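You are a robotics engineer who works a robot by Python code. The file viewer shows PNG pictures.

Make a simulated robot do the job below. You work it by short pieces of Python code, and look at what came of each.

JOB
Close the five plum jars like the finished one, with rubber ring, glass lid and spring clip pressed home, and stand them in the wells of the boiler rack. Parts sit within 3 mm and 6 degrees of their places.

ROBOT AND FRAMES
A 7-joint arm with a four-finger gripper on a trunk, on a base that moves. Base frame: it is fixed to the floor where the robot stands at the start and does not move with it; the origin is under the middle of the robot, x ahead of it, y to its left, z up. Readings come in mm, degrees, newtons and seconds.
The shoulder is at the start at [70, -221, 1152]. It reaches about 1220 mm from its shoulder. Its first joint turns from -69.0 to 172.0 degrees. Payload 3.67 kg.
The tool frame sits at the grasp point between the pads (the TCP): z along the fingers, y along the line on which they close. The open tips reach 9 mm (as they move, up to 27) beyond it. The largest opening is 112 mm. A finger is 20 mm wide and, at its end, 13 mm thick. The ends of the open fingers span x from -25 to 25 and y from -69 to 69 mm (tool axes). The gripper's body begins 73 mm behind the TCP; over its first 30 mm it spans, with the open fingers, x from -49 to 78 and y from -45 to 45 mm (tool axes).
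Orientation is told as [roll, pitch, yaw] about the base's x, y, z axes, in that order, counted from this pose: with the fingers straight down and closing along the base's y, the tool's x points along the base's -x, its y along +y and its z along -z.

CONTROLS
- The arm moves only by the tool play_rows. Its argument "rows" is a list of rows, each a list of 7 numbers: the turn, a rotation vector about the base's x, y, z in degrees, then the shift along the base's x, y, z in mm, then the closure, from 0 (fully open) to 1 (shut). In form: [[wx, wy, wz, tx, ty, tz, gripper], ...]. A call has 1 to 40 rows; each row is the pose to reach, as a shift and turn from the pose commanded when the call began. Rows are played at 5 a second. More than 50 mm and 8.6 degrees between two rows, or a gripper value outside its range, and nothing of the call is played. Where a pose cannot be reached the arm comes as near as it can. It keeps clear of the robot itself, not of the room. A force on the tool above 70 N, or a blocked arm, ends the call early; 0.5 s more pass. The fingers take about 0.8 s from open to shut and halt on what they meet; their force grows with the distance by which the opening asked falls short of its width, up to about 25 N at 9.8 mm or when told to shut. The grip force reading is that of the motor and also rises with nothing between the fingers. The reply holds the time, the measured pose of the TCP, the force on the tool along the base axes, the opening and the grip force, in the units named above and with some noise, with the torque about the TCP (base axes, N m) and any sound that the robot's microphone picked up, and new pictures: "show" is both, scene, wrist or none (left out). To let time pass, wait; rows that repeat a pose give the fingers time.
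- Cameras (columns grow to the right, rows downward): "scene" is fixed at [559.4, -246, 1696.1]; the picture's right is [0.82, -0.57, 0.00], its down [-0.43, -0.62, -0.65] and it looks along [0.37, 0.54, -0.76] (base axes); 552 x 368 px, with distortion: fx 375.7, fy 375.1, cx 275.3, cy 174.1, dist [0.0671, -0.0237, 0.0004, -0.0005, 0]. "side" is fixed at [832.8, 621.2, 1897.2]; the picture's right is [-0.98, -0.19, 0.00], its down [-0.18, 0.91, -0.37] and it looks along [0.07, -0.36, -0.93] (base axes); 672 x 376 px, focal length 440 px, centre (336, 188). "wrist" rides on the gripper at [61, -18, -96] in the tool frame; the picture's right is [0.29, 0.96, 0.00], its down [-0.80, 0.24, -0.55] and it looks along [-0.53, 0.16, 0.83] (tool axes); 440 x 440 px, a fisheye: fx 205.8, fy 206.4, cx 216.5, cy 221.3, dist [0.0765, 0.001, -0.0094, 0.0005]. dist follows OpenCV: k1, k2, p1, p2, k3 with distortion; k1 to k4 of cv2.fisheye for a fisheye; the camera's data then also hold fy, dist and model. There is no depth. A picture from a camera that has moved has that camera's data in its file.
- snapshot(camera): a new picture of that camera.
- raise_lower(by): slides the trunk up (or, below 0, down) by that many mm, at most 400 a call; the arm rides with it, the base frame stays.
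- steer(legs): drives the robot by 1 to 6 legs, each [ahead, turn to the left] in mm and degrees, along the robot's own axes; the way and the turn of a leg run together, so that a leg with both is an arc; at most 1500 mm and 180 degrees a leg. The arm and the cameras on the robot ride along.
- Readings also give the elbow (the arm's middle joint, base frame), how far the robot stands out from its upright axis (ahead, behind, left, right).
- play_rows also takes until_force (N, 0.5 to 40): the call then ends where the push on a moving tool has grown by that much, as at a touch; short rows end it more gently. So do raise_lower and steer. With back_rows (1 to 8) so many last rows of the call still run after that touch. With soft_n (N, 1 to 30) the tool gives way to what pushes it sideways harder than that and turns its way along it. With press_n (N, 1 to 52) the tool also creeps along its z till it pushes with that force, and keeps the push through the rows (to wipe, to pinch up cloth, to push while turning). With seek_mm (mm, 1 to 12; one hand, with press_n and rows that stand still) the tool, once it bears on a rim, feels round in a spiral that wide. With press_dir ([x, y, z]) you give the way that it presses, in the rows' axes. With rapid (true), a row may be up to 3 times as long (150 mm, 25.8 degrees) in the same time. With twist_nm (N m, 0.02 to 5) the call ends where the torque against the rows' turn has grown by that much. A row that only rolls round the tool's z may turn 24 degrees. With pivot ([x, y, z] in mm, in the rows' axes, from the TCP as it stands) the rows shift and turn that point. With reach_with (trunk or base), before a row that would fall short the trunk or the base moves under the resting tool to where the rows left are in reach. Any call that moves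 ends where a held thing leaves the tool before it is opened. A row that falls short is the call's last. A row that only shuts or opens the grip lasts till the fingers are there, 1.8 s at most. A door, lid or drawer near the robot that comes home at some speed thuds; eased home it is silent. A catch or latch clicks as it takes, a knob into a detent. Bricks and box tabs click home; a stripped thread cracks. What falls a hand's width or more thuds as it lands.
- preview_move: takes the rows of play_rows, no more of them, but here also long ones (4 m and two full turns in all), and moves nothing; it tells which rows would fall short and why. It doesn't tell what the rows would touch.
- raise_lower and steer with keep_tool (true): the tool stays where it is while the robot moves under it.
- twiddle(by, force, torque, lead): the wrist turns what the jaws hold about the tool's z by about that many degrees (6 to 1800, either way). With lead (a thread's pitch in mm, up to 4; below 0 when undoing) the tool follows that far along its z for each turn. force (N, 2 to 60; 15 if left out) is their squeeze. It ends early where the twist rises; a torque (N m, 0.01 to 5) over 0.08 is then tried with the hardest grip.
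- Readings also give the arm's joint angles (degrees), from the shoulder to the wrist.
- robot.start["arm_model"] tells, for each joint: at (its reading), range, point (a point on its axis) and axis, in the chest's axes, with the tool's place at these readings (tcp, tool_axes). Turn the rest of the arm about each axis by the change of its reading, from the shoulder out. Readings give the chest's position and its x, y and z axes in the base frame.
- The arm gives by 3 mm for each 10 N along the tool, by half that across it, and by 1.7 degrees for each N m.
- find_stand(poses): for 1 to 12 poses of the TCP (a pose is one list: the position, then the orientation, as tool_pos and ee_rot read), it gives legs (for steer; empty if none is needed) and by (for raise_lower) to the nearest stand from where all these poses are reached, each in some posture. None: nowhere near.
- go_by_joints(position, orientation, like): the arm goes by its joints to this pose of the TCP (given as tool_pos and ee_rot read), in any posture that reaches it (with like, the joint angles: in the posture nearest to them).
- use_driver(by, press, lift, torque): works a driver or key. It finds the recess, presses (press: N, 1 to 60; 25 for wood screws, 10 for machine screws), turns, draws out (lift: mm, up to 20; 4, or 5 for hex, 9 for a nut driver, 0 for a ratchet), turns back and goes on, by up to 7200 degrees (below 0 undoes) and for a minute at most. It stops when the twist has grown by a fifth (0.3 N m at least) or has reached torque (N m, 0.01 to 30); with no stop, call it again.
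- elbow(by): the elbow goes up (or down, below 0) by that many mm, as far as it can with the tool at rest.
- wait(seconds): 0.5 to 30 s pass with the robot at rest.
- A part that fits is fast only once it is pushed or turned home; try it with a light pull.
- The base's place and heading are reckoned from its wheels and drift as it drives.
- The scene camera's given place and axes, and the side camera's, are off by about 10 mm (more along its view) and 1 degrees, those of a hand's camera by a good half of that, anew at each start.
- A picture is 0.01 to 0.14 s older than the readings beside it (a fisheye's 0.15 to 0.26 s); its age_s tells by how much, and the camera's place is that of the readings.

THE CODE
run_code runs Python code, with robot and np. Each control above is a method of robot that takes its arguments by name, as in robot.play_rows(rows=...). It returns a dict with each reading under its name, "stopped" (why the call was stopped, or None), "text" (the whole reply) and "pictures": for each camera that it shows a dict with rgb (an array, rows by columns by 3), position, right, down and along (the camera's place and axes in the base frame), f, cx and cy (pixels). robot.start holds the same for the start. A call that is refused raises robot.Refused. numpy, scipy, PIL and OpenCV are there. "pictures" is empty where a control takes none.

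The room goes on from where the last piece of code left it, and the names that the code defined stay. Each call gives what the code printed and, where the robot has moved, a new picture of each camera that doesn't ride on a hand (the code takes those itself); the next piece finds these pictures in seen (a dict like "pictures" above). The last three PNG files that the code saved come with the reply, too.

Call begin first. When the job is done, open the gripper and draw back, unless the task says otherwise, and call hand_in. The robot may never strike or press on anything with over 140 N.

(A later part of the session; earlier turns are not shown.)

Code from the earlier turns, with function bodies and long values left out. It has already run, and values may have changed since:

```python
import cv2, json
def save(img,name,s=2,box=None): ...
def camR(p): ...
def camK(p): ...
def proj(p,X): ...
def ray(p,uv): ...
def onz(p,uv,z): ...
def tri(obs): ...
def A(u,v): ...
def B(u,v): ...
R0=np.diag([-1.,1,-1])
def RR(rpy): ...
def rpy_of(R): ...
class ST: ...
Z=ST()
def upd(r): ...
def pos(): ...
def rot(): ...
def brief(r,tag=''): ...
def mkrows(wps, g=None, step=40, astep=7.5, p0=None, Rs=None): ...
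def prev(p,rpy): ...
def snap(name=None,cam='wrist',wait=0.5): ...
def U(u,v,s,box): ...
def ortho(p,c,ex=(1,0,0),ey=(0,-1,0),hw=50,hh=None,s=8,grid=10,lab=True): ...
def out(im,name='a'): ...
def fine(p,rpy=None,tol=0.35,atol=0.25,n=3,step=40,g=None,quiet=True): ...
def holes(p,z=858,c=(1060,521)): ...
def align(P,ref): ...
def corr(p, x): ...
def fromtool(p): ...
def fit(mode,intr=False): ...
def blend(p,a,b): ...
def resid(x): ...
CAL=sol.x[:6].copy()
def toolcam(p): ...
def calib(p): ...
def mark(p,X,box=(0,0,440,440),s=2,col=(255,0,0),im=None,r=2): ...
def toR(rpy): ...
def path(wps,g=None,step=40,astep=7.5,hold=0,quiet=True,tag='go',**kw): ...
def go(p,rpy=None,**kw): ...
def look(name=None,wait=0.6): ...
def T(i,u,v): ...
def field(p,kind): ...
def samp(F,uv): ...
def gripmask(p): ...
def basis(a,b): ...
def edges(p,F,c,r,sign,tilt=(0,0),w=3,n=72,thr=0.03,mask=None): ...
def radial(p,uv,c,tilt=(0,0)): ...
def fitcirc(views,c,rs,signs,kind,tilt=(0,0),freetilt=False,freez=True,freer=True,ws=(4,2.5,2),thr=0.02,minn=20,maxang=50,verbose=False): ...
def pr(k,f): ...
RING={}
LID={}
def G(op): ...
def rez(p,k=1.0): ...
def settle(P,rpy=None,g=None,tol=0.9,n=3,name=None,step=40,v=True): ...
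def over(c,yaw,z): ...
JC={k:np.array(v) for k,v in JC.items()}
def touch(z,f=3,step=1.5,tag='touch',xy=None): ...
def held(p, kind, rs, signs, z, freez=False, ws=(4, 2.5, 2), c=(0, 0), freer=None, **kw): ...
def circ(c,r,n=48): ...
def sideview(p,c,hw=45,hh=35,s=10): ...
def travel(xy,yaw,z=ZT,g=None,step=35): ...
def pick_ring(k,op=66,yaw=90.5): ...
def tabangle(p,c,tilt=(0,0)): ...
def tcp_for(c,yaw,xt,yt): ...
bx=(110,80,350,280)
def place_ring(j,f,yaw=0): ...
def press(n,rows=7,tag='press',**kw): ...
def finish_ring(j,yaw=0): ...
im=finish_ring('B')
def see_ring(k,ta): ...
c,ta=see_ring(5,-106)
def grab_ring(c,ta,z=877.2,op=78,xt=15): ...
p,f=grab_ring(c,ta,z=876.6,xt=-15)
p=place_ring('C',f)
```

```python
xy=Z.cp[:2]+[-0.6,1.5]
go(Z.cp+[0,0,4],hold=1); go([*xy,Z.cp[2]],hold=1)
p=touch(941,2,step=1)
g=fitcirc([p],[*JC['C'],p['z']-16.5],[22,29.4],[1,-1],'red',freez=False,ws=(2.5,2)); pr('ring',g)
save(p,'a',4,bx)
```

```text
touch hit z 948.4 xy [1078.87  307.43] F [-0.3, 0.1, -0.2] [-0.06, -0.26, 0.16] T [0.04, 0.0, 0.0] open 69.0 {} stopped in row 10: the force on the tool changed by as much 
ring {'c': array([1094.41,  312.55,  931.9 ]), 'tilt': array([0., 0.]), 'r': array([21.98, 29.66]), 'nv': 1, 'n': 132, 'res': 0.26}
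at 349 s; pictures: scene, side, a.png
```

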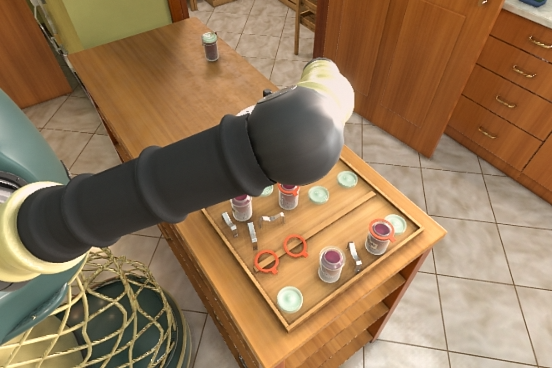

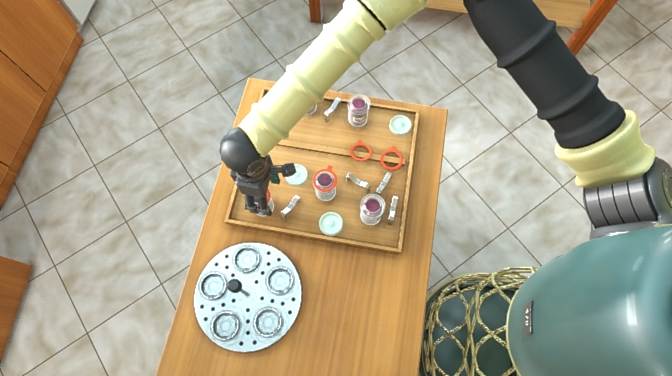

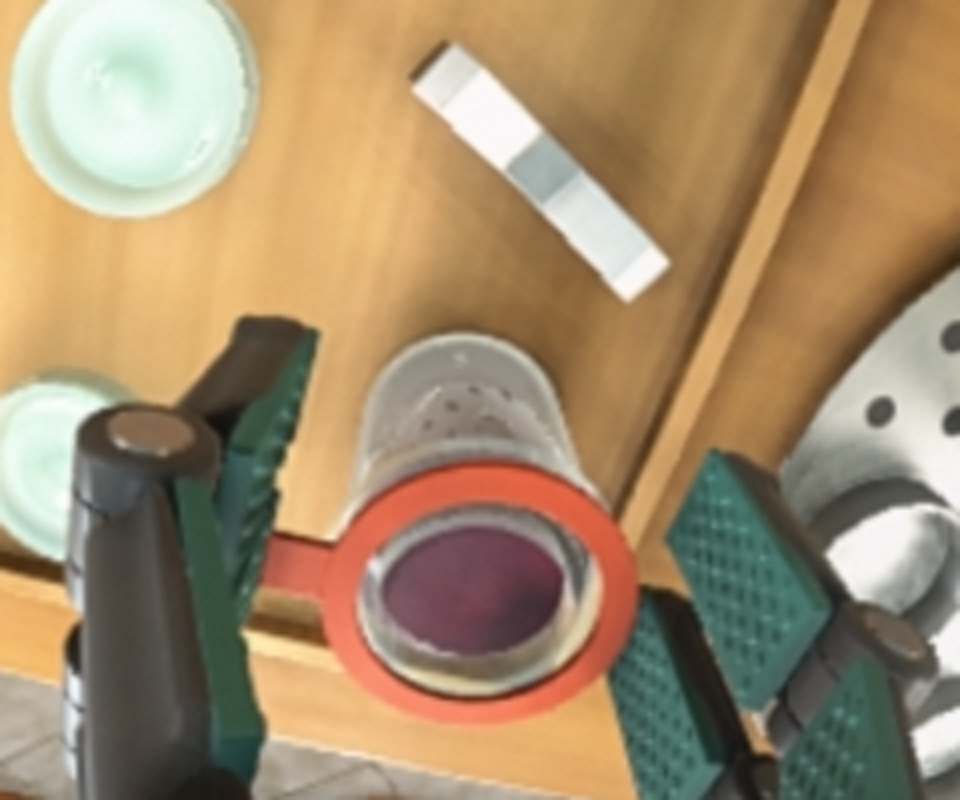

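```python
def wrench(n=4):
    F=[];T=[]
    for i in range(n):
        r=upd(robot.wait(seconds=0.5)); F.append(r['mean force']); T.append(r['torque'])
    return np.mean(F,0),np.mean(T,0)
def where(zt,n=4):
    F,T=wrench(n); T=T*1000; z=-zt
    x=(z*F[0]-T[1])/F[2]; y=(T[0]+z*F[1])/F[2]
    print('F',F,'T',T,'contact rel TCP',round(x,1),round(y,1),'pos',Z.r['tool_pos']); return F,T
go(Z.cp+[0,0,-1.8],hold=2); where(18,6)
p=look(); g,t=held(p,'red',[21.5,29.4],[1,-1],16.5,c=(15,5.5),freetilt=True); pr('held',g)
save(p,'a',6,(160,150,300,280))
```

```text
F [0.15 0.11 0.13] T [-10.    -5.    -8.33] contact rel TCP 17.0 -92.6 pos [1080.8, 307.2, 946.0]
held {'c': array([ 15.74,   5.27, -16.5 ]), 'tilt': array([-0.83,  0.14]), 'r': array([22.23, 29.84]), 'nv': 1, 'n': 131, 'res': 0.18}
at 353 s; pictures: scene, side, a.png
```

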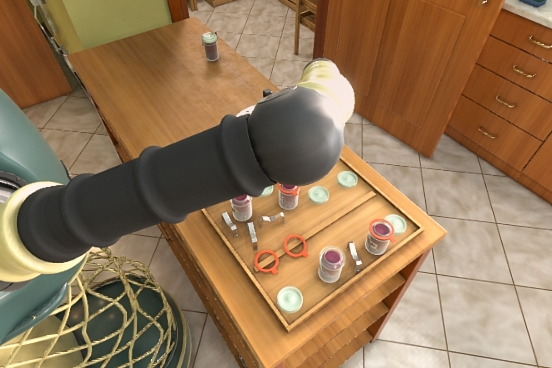

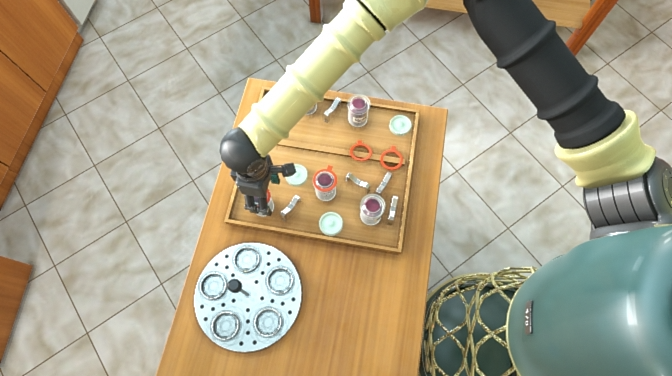

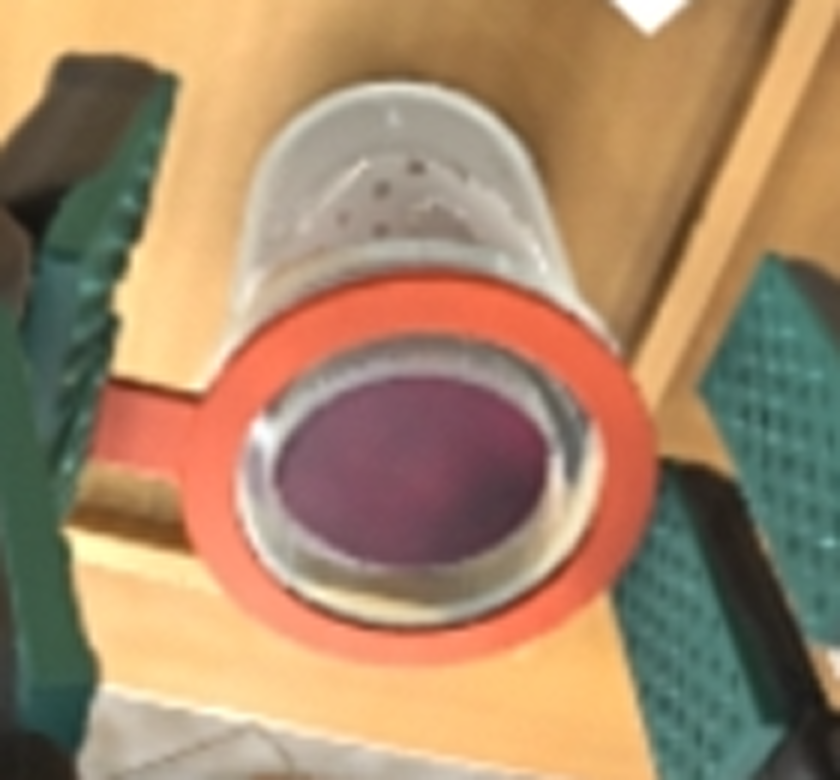

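```python
p=touch(939,3,step=1)
g=fitcirc([p],[*JC['C'],p['z']-16.5],[22,29.4],[1,-1],'red',freez=False,ws=(2.5,2)); pr('ring',g)
save(p,'a',6,(160,150,300,280))
if p['hit'] and p['z']<947:
    out(finish_ring('C'),'b')
```

```text
touch hit z 946.2 xy [1078.91  307.57] F [1.6, -0.8, 0.2] [0.7, -0.34, 0.18] T [0.02, -0.04, -0.01] open 69.0 {} stopped in row 4: the force on the tool changed by as much a
ring {'c': array([1094.8 ,  312.91,  929.75]), 'tilt': array([0., 0.]), 'r': array([22.27, 29.57]), 'nv': 1, 'n': 131, 'res': 0.25}
ring on C {'c': array([1094.52,  312.34,  929.  ]), 'tilt': array([0., 0.]), 'r': array([22.43, 29.83]), 'nv': 1, 'n': 139, 'res': 0.27}
tab (np.float64(-91.5), np.float64(19.5))
settle [1094.1  311.2  964. ] [[-0.1, -0.1, -1.1], [-0.8, 0.8, 0.0]] [ 0.2 -0.4  0. ]
touch hit z 956.9 xy [1093.34  311.51] F [-0.2, -0.7, 0.6] [0.28, -0.34, 1.17] T [-0.01, -0.02, -0.02] open 47.3 {} stopped in row 11: the force on the tool changed by as much 
press t 366.2 p [1092.6, 312.6, 957.3] r [0.1, -0.4, -0.1] F [-0.3, -0.6, 10.4] T [-0.12, 0.04, -0.02] open 47.9 gf 1.5  {'mean force': [-0.67, -1.17, 10.12], "joints allow a turn about the tool's z of": [190.0, -220.0]}
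rez (array([-0.69, -0.29, -4.52]), array([ 0.08,  0.01, -0.02]))
at 368 s; pictures: scene, side, a.png, b.png
```

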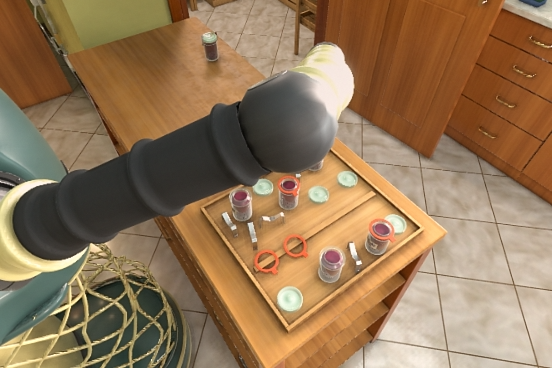

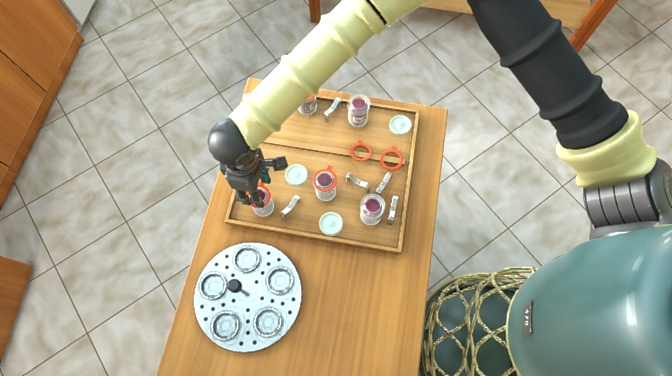

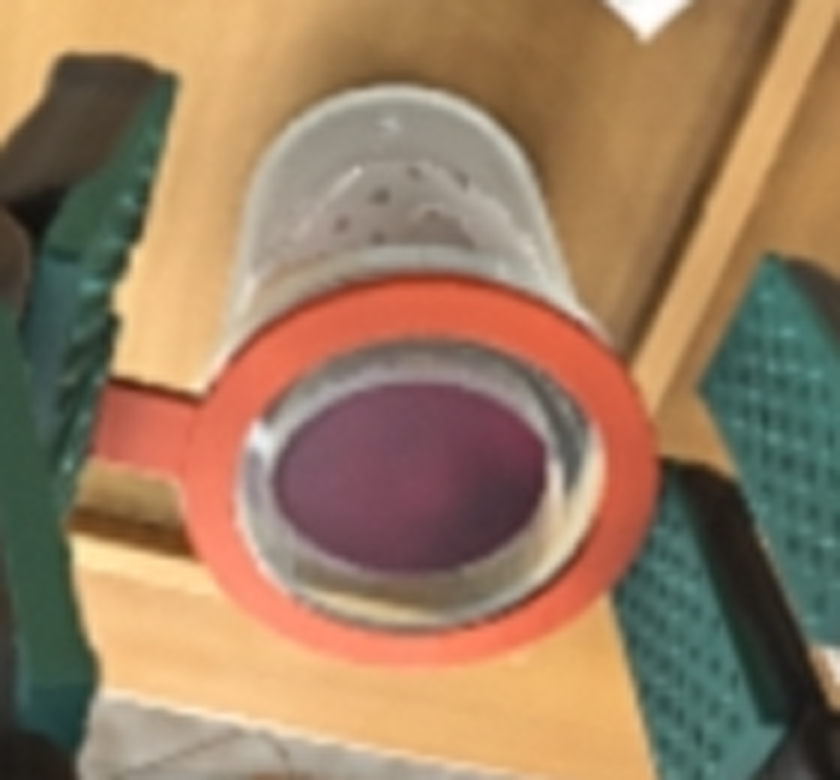

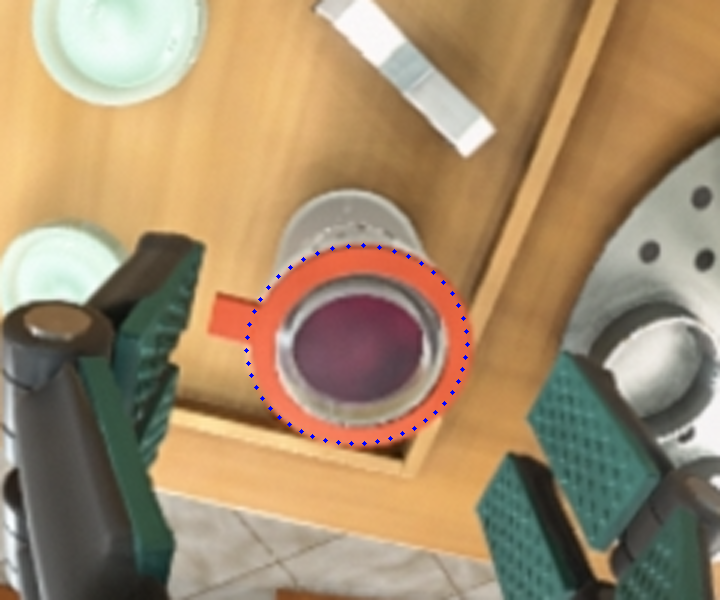

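```python
CL0={1:(1020,283),2:(875,222),3:(812,205),4:(778,272),5:(980,15)}
CV={}
for k in (1,2,3,4,5):
    c=CL0[k]; P=over(c,0,975)
    go(P,[0,0,0],g=0,hold=1); CV[k]=[look()]
    if k==1: rez(CV[k][0])
out(np.hstack([ortho(CV[k][0],[*CL0[k],884],hw=45,s=4) for k in CL0]))
print([CV[k][0]['position'] for k in CL0])
```

```text
[array([1021.02,  283.13, 1080.22]), array([ 874.86,  219.55, 1081.93]), array([ 813.67,  204.59, 1082.19]), array([ 778.8 ,  272.64, 1082.72]), array([ 980.61,   14.59, 1080.57])]
at 378 s; pictures: scene, side, a.png
```

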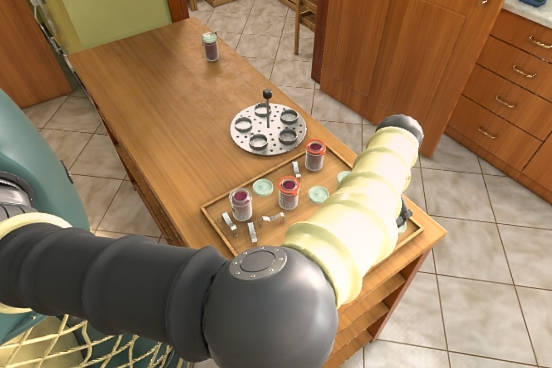

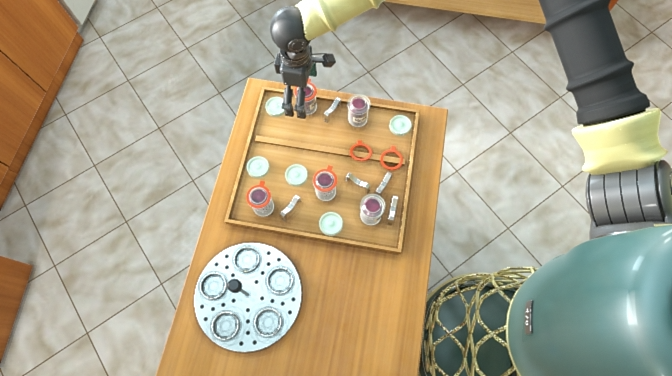

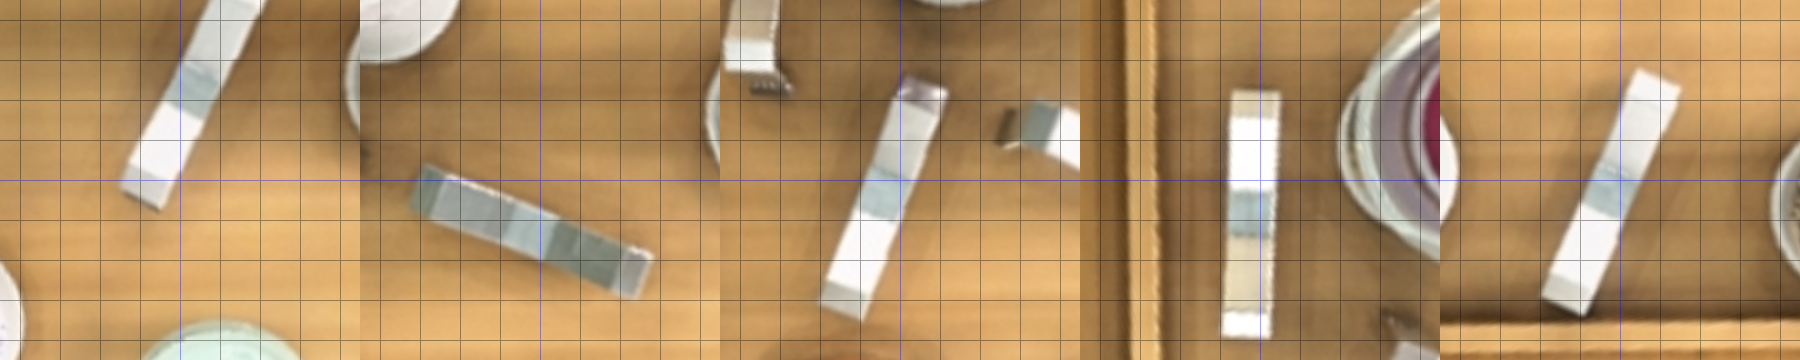

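```python
CLIP={1:[1022.8,305.3,65],2:[873.1,208.9,-22],3:[807.9,200.8,70],4:[775.8,263.4,87.7],5:[978,12.1,67.5]}
OB={}
def cyl(c,r,z0,z1,n=36): return np.vstack([circ([c[0],c[1],z],r,n) for z in np.linspace(z0,z1,max(2,int((z1-z0)/5)))])
def clippts(c,a,z0=848.5):
    d=np.array([np.cos(np.radians(a)),np.sin(np.radians(a)),0]);n=np.array([-d[1],d[0],0])
    prof=[(34,0),(31,10),(31,20),(31,30),(31,38),(24,41),(15,35),(6,30),(0,30)]
    return np.array([np.r_[c[:2],z0+h]+s*u*d+w*n for u,h in prof for s in(-1,1) for w in(-6,6)])
for k in JC: OB['jar'+k]=np.vstack([cyl(JC[k],26.5,849,918),cyl(JC[k],30,918,945)])
for k in LID: OB['lid'+k]=cyl(LID[k]['c'],29.5,849,862)
for k in CLIP: OB['clip%d'%k]=clippts(CLIP[k],CLIP[k][2])
for k in (1,2): OB['ring%d'%k]=np.vstack([cyl(RING[k]['c'],29,857,861),[[RING[k]['c'][0]+dx,RING[k]['c'][1]-40,860] for dx in(-6,0,6,15)]])
def seg(a,b,z): return np.c_[np.linspace(a,b,150),np.full(150,z)]
cs=[(754,-26),(1173,-20),(1168,360),(749,354)]
OB['rim']=np.vstack([seg(cs[i],cs[(i+1)%4],857) for i in range(4)])
def tipz(w): return float(np.interp(w,[0,11,22,34,45,56,67,78,90,112],[25,26,26.7,26.6,26,25,23,20.8,17.5,9]))
def clear(P,yaw,w,skip=()):
    R=RR([0,0,yaw]); tz=tipz(w); h=w/2
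    boxes=[((-25,h,tz-28),(25,h+14,tz)),((-27,h,tz-50),(27,h+22,tz-28)),((-27,min(h,15),-73),(27,max(h+20,48),tz-50))]
    boxes+=[((a[0],-b[1],a[2]),(b[0],-a[1],b[2])) for a,b in boxes]+[((-49,-48,-200),(78,48,-73)),((40,-55,-130),(100,5,-75))]
    best=(1e9,None)
    for k,X in OB.items():
        if k in skip: continue
        Y=(X-P)@R
        for a,b in boxes:
            d=np.linalg.norm(np.maximum(0,np.maximum(np.array(a)-Y,Y-np.array(b))),axis=1).min()
            if d<best[0]: best=(round(float(d),1),k)
    return best
for k in LID:
    print(k,[(y,*clear(np.r_[LID[k]['c'][:2],876],y,70,['lid'+k])) for y in range(-60,121,15)])
for k in CLIP:
    c=CLIP[k]; print(k,[(y,*clear(np.r_[c[:2],904],y,24,['clip%d'%k])) for y in (c[2],c[2]-180)])
```

```text
A [(-60, 0.0, 'rim'), (-45, 0.0, 'rim'), (-30, 0.0, 'rim'), (-15, 0.0, 'rim'), (0, 0.0, 'rim'), (15, 0.0, 'rim'), (30, 0.0, 'rim'), (45, 0.0, 'rim'), (60, 0.0, 'rim'), (75, 0.0, 'rim'), (90, 0.0, 'rim'), (105, 0.0, 'rim'), (120, 0.0, 'rim')]
B [(-60, 0.0, 'jarB'), (-45, 0.0, 'jarB'), (-30, 0.0, 'rim'), (-15, 0.0, 'rim'), (0, 0.0, 'rim'), (15, 0.0, 'rim'), (30, 0.0, 'rim'), (45, 0.0, 'rim'), (60, 0.0, 'rim'), (75, 0.0, 'jarB'), (90, 0.0, 'jarB'), (105, 0.0, 'rim'), (120, 0.0, 'jarB')]
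C [(-60, 0.0, 'rim'), (-45, 0.0, 'rim'), (-30, 0.0, 'rim'), (-15, 0.0, 'rim'), (0, 9.1, 'rim'), (15, 0.0, 'rim'), (30, 0.0, 'rim'), (45, 0.0, 'rim'), (60, 0.0, 'rim'), (75, 0.0, 'rim'), (90, 0.0, 'rim'), (105, 0.0, 'rim'), (120, 0.0, 'rim')]
D [(-60, 4.0, 'jarD'), (-45, 4.0, 'jarD'), (-30, 4.0, 'jarD'), (-15, 4.0, 'jarD'), (0, 4.0, 'jarD'), (15, 4.0, 'jarD'), (30, 1.9, 'jarD'), (45, 0.0, 'jarD'), (60, 0.8, 'jarD'), (75, 2.1, 'jarD'), (90, 0.0, 'jarD'), (105, 0.0, 'jarD'), (120, 4.0, 'jarD')]
E [(-60, 0.0, 'rim'), (-45, 0.0, 'rim'), (-30, 0.0, 'rim'), (-15, 0.0, 'jarD'), (0, 0.0, 'jarD'), (15, 0.0, 'rim'), (30, 0.0, 'rim'), (45, 0.0, 'jarD'), (60, 0.0, 'rim'), (75, 0.0, 'rim'), (90, 4.0, 'jarD'), (105, 0.0, 'rim'), (120, 0.0, 'rim')]
1 [(65, 0.0, 'jarC'), (-115, 0.0, 'jarC')]
2 [(-22, 4.1, 'jarD'), (-202, 4.1, 'jarD')]
3 [(70, 1.3, 'clip2'), (-110, 1.3, 'clip2')]
4 [(87.7, 0.0, 'jarE'), (-92.3, 0.0, 'jarE')]
5 [(67.5, 0.0, 'jarA'), (-112.5, 0.0, 'jarA')]
at 378 s; pictures: none, as the robot has not moved
```

```python
for k in JC: OB['jar'+k]=np.vstack([cyl(JC[k],26.5,849,918),cyl(JC[k],30,918,933)])
print([(y,*clear(np.r_[LID['D']['c'][:2],873],y,70,['lidD'])) for y in range(-60,1,10)])
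c=LID['D']['c']
travel(c[:2],-30,z=985,g=G(47)); rez(look())
p=settle([c[0],c[1],915],[0,0,-30],n=2)
f=fitcirc([p],[c[0],c[1],857],[29.8],[-1],'mint',freez=False); pr('lid',f)
go([c[0],c[1],897],hold=1)
p=touch(880,3,step=1); print('lid top',p['z']-tipz(47))
go(Z.cp+[0,0,10],step=5,hold=1); go(Z.cp,g=G(70),hold=3)
p=touch(866,3,step=1.5); print('floor',p['z']-tipz(70))
save(p,'a',4,bx)
f,t=held(p,'mint',[29.8],[-1],14); pr('rel',f)
```

```text
[(-60, 9.4, 'jarD'), (-50, 13.0, 'jarD'), (-40, 13.0, 'jarD'), (-30, 13.0, 'jarD'), (-20, 10.1, 'clip1'), (-10, 1.7, 'clip1'), (0, 5.6, 'clip1')]
settle [1031.96  212.12  915.  ] [[-0.4, 0.2, -0.0]] [-0.2 -0.1 -0. ]
lid {'c': array([1031.62,  211.25,  857.  ]), 'tilt': array([0., 0.]), 'r': array([30.68]), 'nv': 1, 'n': 58, 'res': 0.29}
touch hit z 886.0 xy [1031.63  213.19] F [-0.1, 0.0, 1.1] [-0.21, 0.69, 1.06] T [0.02, -0.02, 0.0] open 47.2 {} stopped in row 14: the force on the tool changed by as much 
lid top 860.2042395271828
touch hit z 871.8 xy [1032.06  213.19] F [-0.1, 1.1, 0.8] [-0.39, 0.23, 0.84] T [0.04, 0.02, -0.02] open 70.1 {} stopped in row 19: the force on the tool changed by as much 
floor 849.4255846119866
rel {'c': array([ -0.22,   0.36, -14.  ]), 'tilt': array([0., 0.]), 'r': array([30.75]), 'nv': 1, 'n': 60, 'res': 0.41}
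at 395 s; pictures: scene, side, a.png
```

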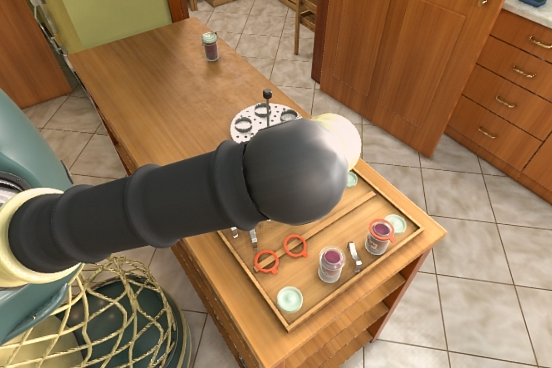

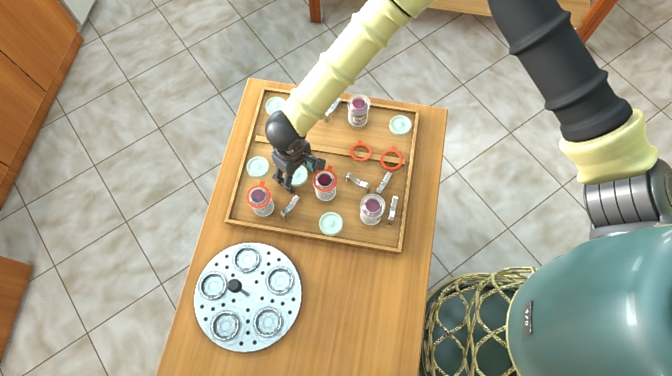

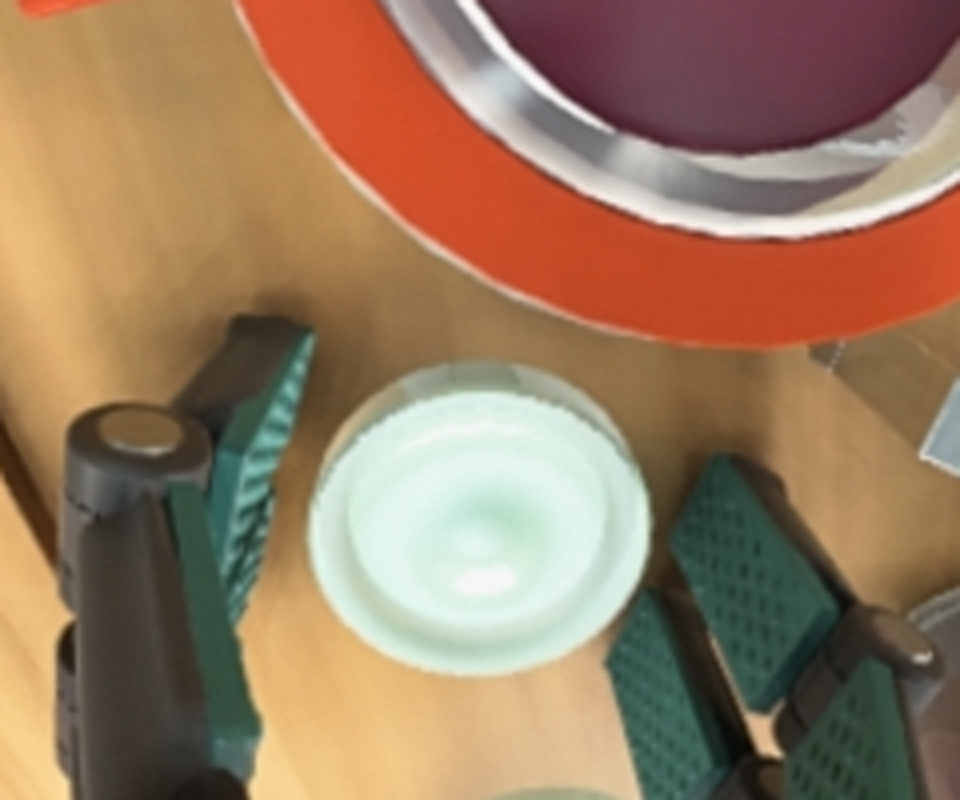

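```python
p=settle([1031.8,211.7,877.2],[0,0,-30],step=3,n=3)
go(Z.cp,g=G(50),hold=4,quiet=False)
p=look(); zg=(p['tp']+p['cp']+p['e2'])[2]/2; print('grip z',zg)
go(Z.cp+[0,0,30],step=6,hold=1)
p=look(); rez(p); print(Z.r['opening'],Z.r['grip_force'],Z.r['mean force'])
f,t=held(p,'mint',[29.8],[-1],20); pr('held',f)
save(p,'a',5,(140,130,320,290))
```

```text
settle [1031.8  211.7  877.2] [[-0.2, 0.2, -0.4]] [-0.2 -0.   0.1]
go t 397.4 p [1032.5, 213.1, 876.6] r [-0.2, -0.2, -29.9] F [0.5, -0.2, 1.3] T [0.01, 0.0, -0.02] open 56.8 gf 16.1  {'mean force': [-0.01, 0.4, 0.44], "joints allow a turn about the tool's z of": [180.0, -250.0]}
grip z 877.1632421346716
56.8 15.8 [-0.12, 0.34, -0.55]
held {'c': array([ -0. ,  -0.3, -20. ]), 'tilt': array([0., 0.]), 'r': array([31.08]), 'nv': 1, 'n': 43, 'res': 0.25}
at 400 s; pictures: scene, side, a.png
```

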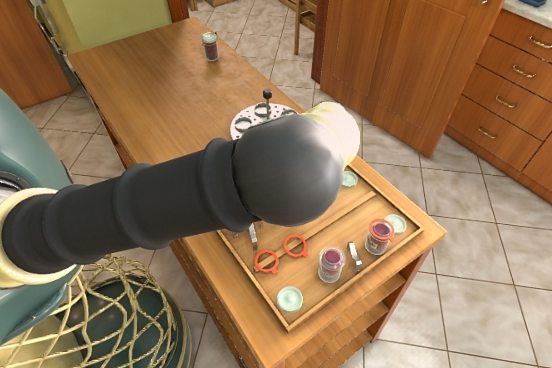

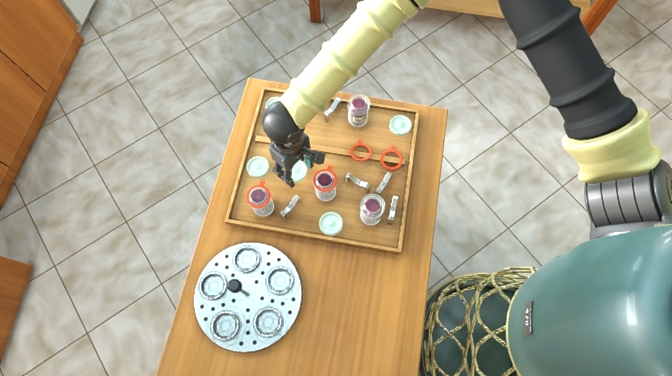

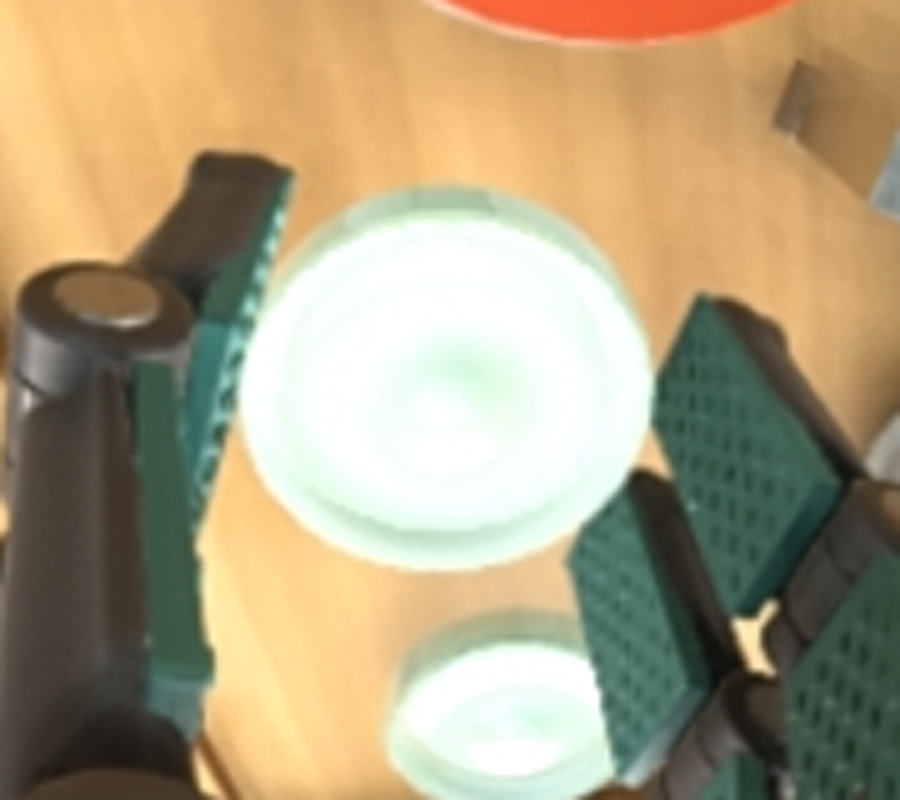

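```python
JC['D']=np.array([949.4,241.2])
def place_lid(j,yaw,off=(0,0),zseat=957.8):
    xy=tcp_for(JC[j],yaw,*off)
    travel(xy,yaw,z=995,step=30)
    settle([*xy,978],[0,0,yaw],n=1,v=False)
    p=settle([*xy,zseat+8],[0,0,yaw],step=5,tol=0.8,n=4)
    p=touch(zseat-6,4,step=1)
    save(p,'a',5,(140,130,320,290))
    return p
p=place_lid('D',45)
go(Z.cp+[0,0,-2],hold=2); where(27)
```

```text
settle [949.4 241.2 965.8] [[1.1, -0.6, -0.2], [1.7, -0.1, -0.3], [-1.0, -1.1, 0.1], [-0.6, -0.5, -0.9]] [-0.1 -0.1 -0. ]
touch hit z 958.2 xy [948.11 242.94] F [0.4, -1.2, 0.1] [0.58, -0.89, 0.48] T [0.02, -0.02, -0.04] open 57.3 {} stopped in row 11: the force on the tool changed by as much 
F [ 0.73 -1.41  5.19] T [-32.5 -20.   22.5] contact rel TCP 0.0 1.1 pos [948.8, 242.5, 957.9]
at 416 s; pictures: scene, side, a.png
```

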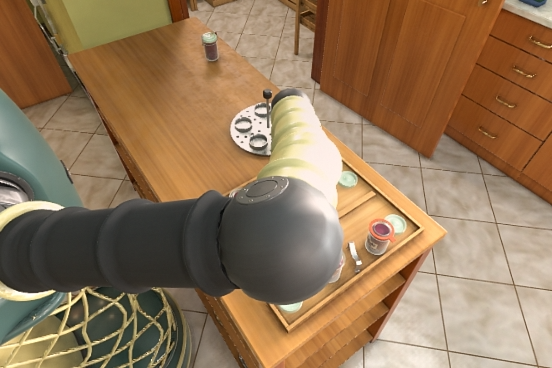

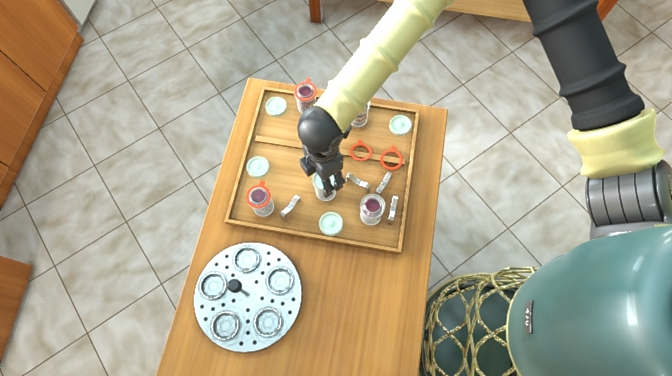

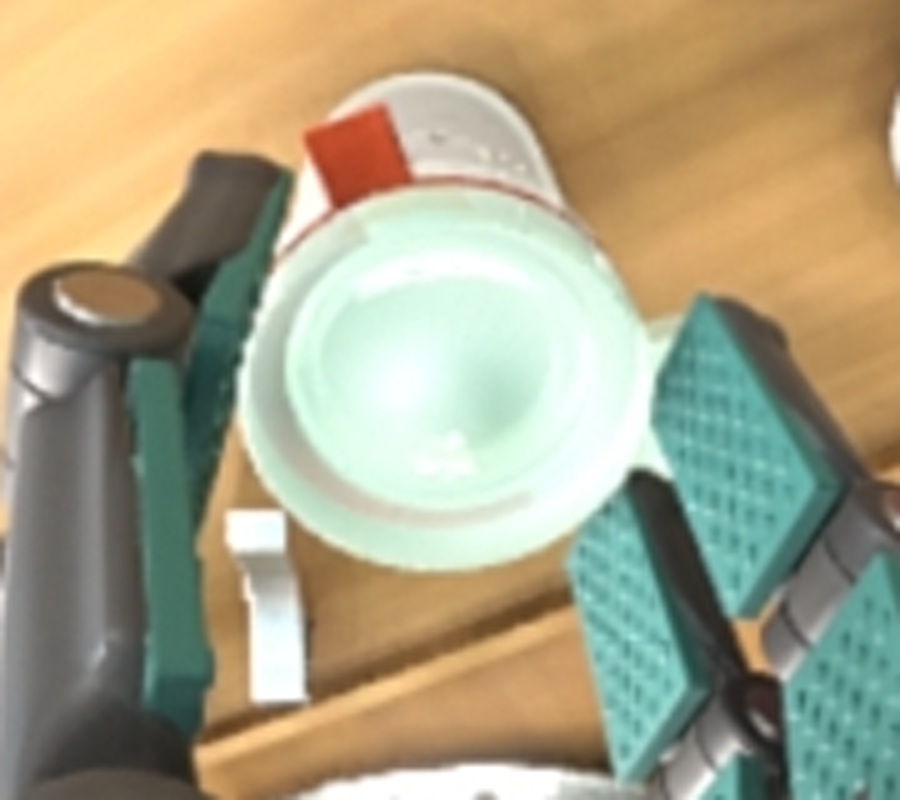

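```python
def finish_lid(j,yaw,n=18):
    go(Z.cp+[0,0,1.5],hold=1)
    go(Z.cp,g=G(72),hold=3)
    go([*JC[j],980],step=8,hold=1)
    p=look(); rez(p)
    im1=mark(p,np.vstack([circ([*JC[j],942.5],29),circ([*JC[j],930],29)]),bx,3,(0,0,255),r=1)
    p=settle([*JC[j],976],[0,0,yaw],g=G(42),step=5,n=2)
    p=touch(961,3,step=1); print('lid top',p['z']-tipz(42))
    press(n)
    go([*JC[j],1000],step=8,hold=1); print('rez',rez(look()))
    return im1
out(finish_lid('D',45))
```

```text
settle [949.4 241.2 976. ] [[-0.4, -0.1, -1.2], [0.2, -0.1, 0.1]] [ 0.  -0.1  0.1]
touch hit z 967.4 xy [950.06 240.73] F [0.5, -0.4, 2.1] [0.44, 0.26, 1.76] T [0.04, 0.07, 0.01] open 42.3 {} stopped in row 11: the force on the tool changed by as much 
lid top 941.2657688109342
press t 427.1 p [949.8, 240.9, 967.0] r [0.1, -0.1, 45.1] F [0.4, -1.8, 17.8] T [-0.09, 0.05, 0.02] open 42.3 gf 1.1  {'mean force': [0.25, -1.59, 15.08], "joints allow a turn about the tool's z of": [250.0, -180.0]}
rez (array([ 0.94, -0.03, -4.62]), array([0.2 , 0.07, 0.02]))
at 429 s; pictures: scene, side, a.png
```

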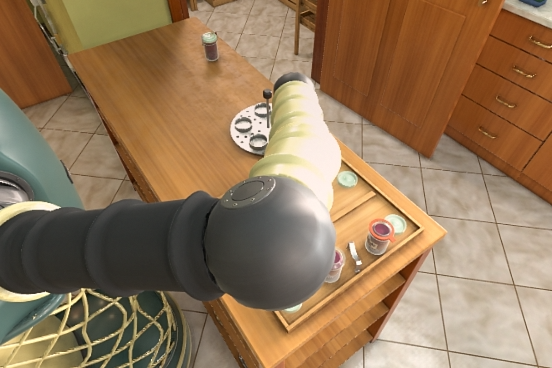

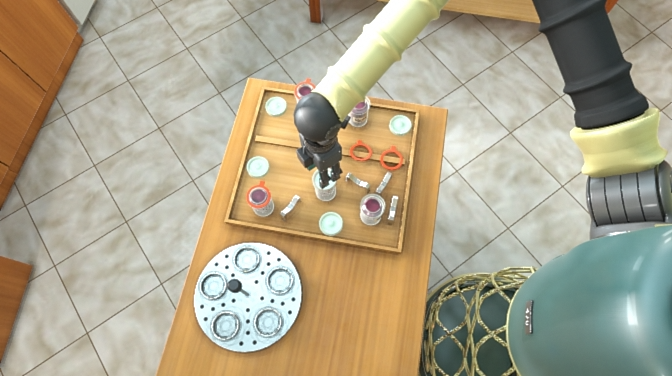

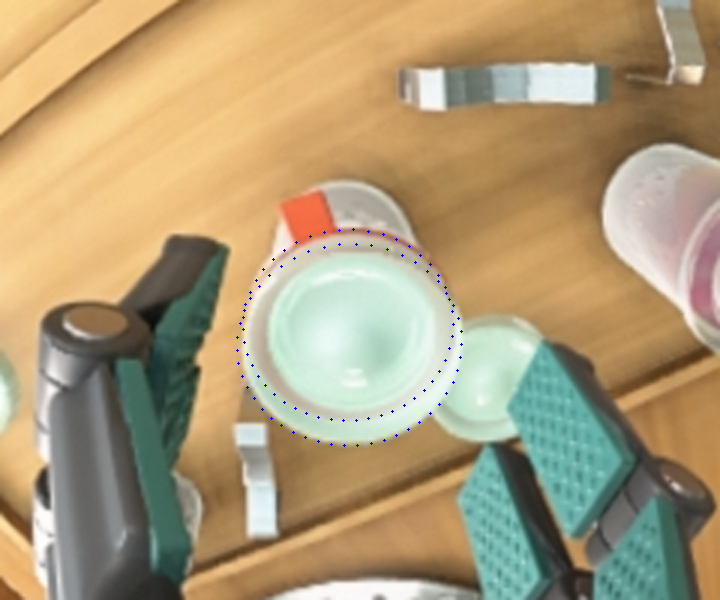

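```python
OB.pop('lidD'); OB['jarD']=np.vstack([cyl(JC['D'],26.5,849,918),cyl(JC['D'],30,918,943)])
travel([880,190],68,z=1010,g=0)
go([862,183,950],[0,-25,68],hold=1,step=25)
p=look('cl2s'); print(p['position'],Z.r['elbow'])
a=np.radians(-22)
out(ortho(p,[873.1,208.9,870],(np.cos(a),np.sin(a),0),(0,0,-1),45,35,10))
save(p,'b',2)
go([873,209,1000],[0,0,30],step=25)
```

```text
[ 850.01   74.93 1018.01] [495.5, -240.7, 1237.5]
at 437 s; pictures: scene, side, a.png, b.png
```

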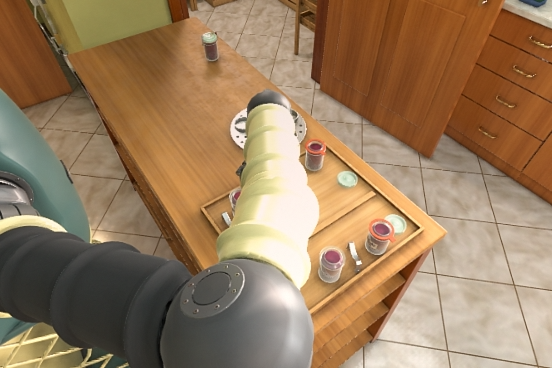

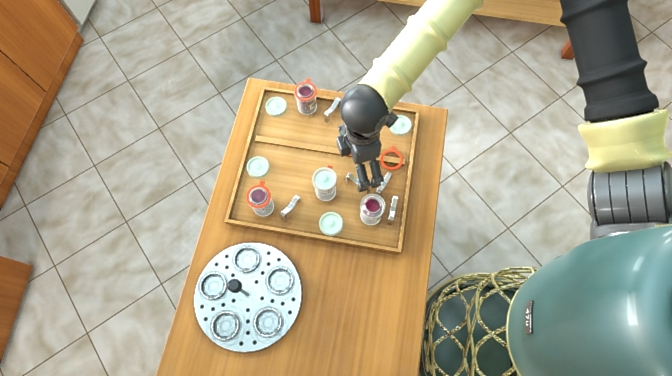

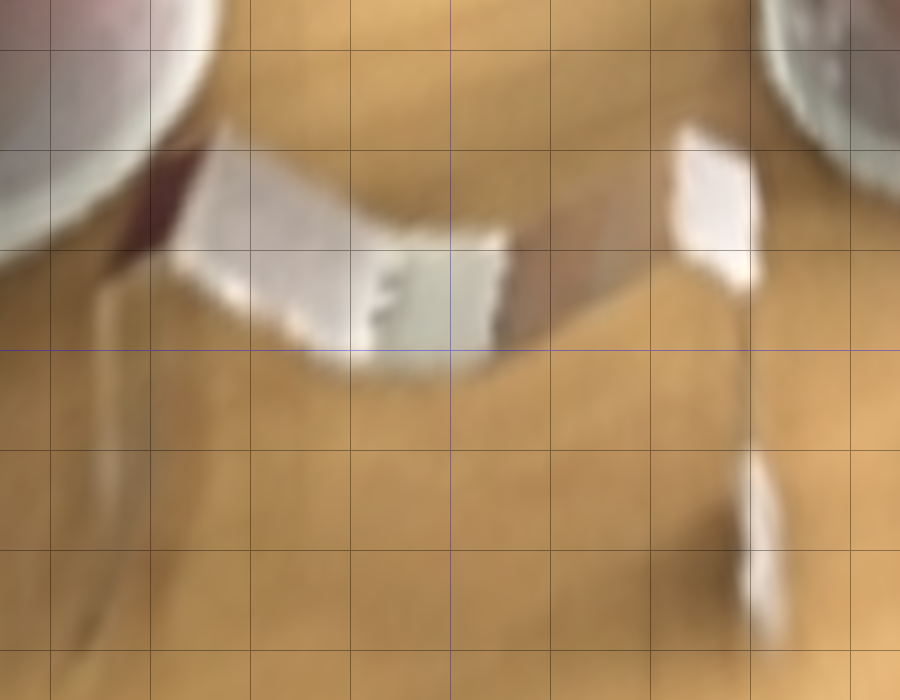

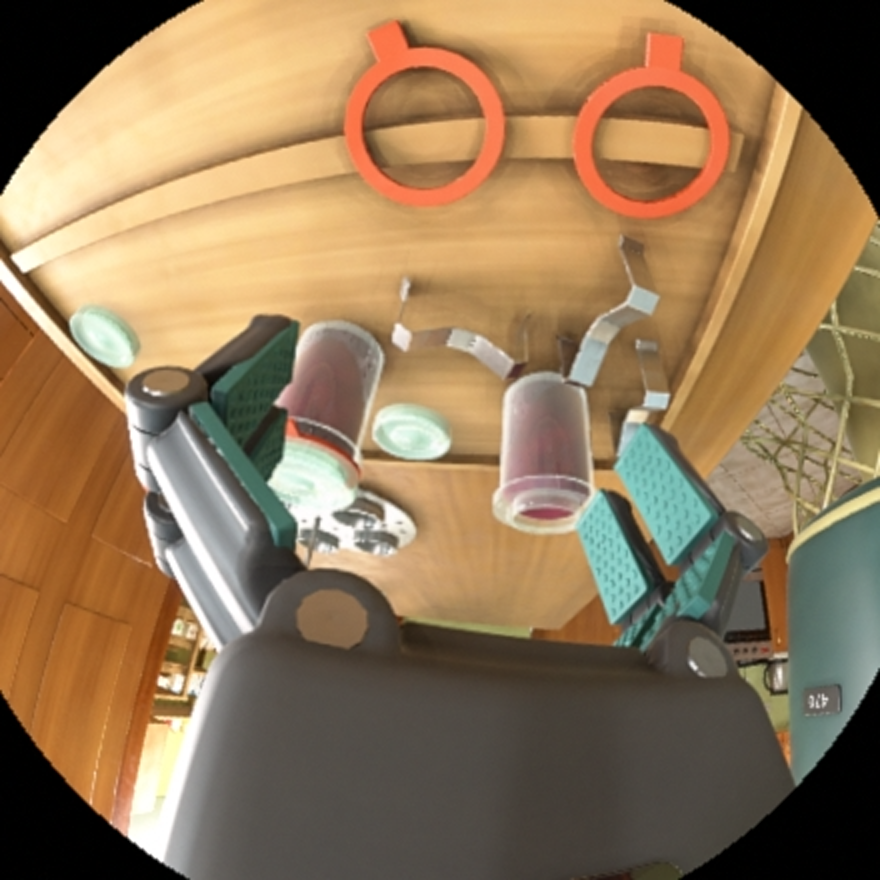

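```python
PROF=[(33.5,0),(31.3,6),(31.3,34),(24,37),(6,26.5)]
def clipmodel(c,a,z0=849.2,R=None):
    d=np.array([np.cos(np.radians(a)),np.sin(np.radians(a)),0]);n=np.array([-d[1],d[0],0]);u=np.array([0,0,1.])
    pf=[(-x,h) for x,h in PROF]+PROF[::-1]; o=np.r_[c[:2],z0]
    return [np.array([o+x*d+h*u+w*n for x,h in pf]) for w in(-6,6)]
def drawclip(p,M,box,s,im=None,col=(255,0,0)):
    if im is None: im=cv2.resize(np.ascontiguousarray(p['rgb'][box[1]:box[3],box[0]:box[2]]),None,fx=s,fy=s,interpolation=cv2.INTER_CUBIC)
    for L in M:
        for uv in proj(p,L): cv2.circle(im,(int(round((uv[0]-box[0]+.5)*s-.5)),int(round((uv[1]-box[1]+.5)*s-.5))),2,col,-1)
    return im
cb=(150,100,300,270)
c=CLIP[2]; print(clear(np.r_[c[:2],903],c[2],26,['clip2']))
P=over(c,c[2],960)
go([P[0],P[1],990],[0,0,c[2]],g=G(60)); rez(look())
p=settle([P[0],P[1],975],[0,0,c[2]],n=1)
a=np.radians(c[2]); im0=ortho(p,[c[0],c[1],883],(np.cos(a),np.sin(a),0),(np.sin(a),-np.cos(a),0),40,20,12,grid=5); print(p['position'])
go([c[0],c[1],975],hold=0)
p=settle([c[0],c[1],925],[0,0,c[2]],g=G(26),n=2,step=20)
im1=drawclip(p,clipmodel(c,c[2]),cb,6)
out(im0,'a'); out(im1,'b')
```

```text
(3.8, 'jarD')
settle [947.34 209.78 975.  ] [[-0.2, -0.5, 1.0]] [-0.   0.2 -0.2]
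[ 873.37  208.69 1080.85]
settle [873.1 208.9 925. ] [[-0.5, -0.4, -0.1]] [ 0.  -0.   0.3]
at 444 s; pictures: scene, side, a.png, b.png
```

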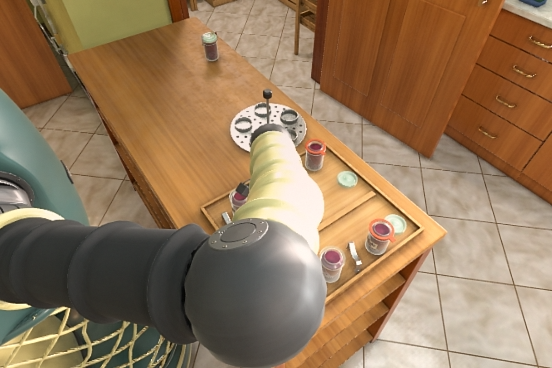

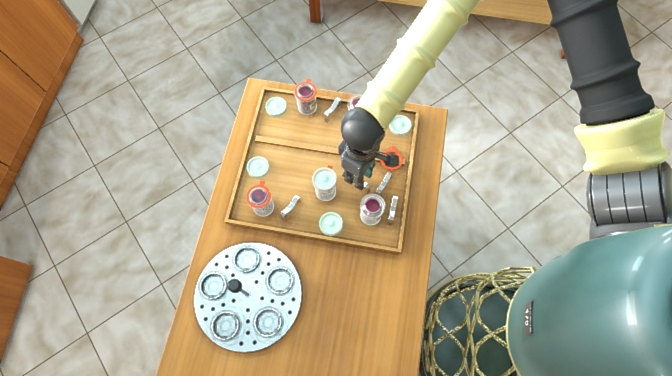

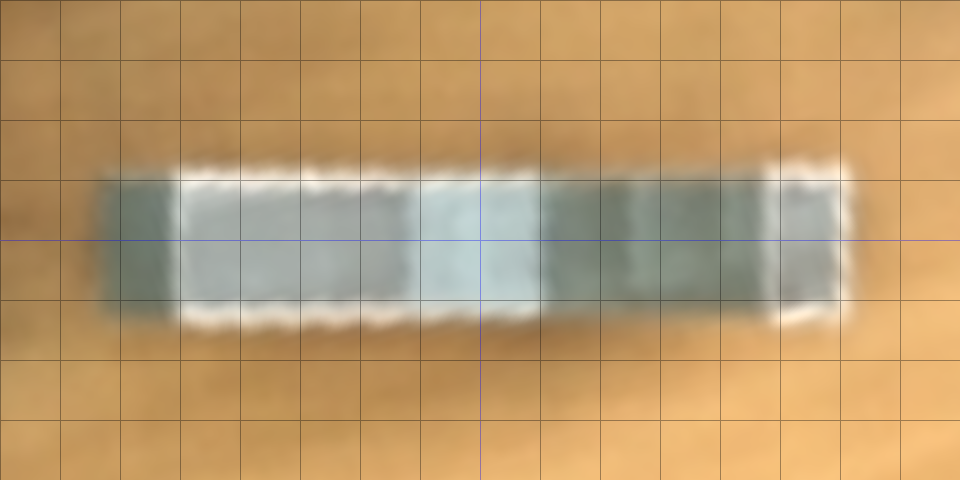

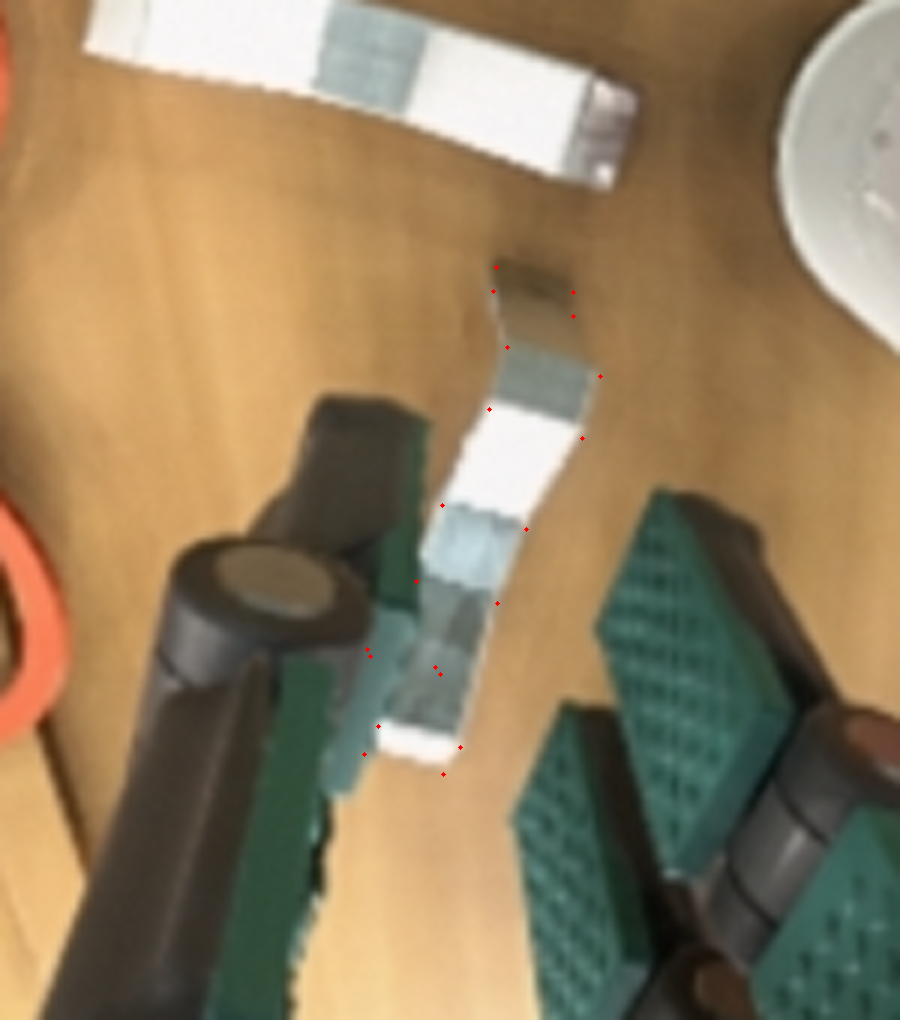

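```python
def toolview(p):
    q=dict(p); q['tp']=np.zeros(3); q['tR']=R0; t=corr(fromtool(q),CAL); t.pop('mask',None); return t
def grab_clip(c,yaw,z=903,op=26):
    p=touch(z+1,2,step=2,xy=c[:2]); assert not p['hit']
    p=settle([c[0],c[1],z],[0,0,yaw],step=3,n=3)
    go(Z.cp,g=G(op-8),hold=1)
    go(Z.cp,g=1.0,hold=4,quiet=False)
    p=look(); zg=(p['tp']+p['cp']+p['e2'])[2]/2; print('grip z',zg)
    go(Z.cp+[0,0,30],step=6,hold=1)
    p=look(); rez(p); print(Z.r['opening'],Z.r['grip_force'],Z.r['mean force'])
    return p,zg
c=np.array([872.5,208.6,-22])
p,zg=grab_clip(c,-22)
cb=(170,110,290,270)
out(drawclip(toolview(p),clipmodel([0,0],0,849.2-zg),cb,7))
```

```text
touch NO HIT z 903.3 xy [871.96 209.27] F [0.0, -0.2, 0.3] [0.42, 0.05, 0.18] T [-0.02, -0.01, -0.02] open 25.9 {'mean force': [-0.51, 0.17, 0.12]} 
settle [872.5 208.6 903. ] [[-0.2, 0.5, -1.0], [1.2, 0.4, -0.7], [-0.2, 1.0, -0.1]] [ 0.1 -0.  -0.2]
go t 452.7 p [872.2, 211.1, 903.6] r [-0.1, -0.4, -22.2] F [-0.2, 0.1, 0.3] T [-0.02, 0.01, 0.01] open 12.3 gf 24.4  {'mean force': [-0.02, 0.06, 0.03], "joints allow a turn about the tool's z of": [200.0, -250.0]}
grip z 903.3683128743089
12.3 25.0 [-0.06, -0.15, -0.6]
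at 455 s; pictures: scene, side, a.png
```

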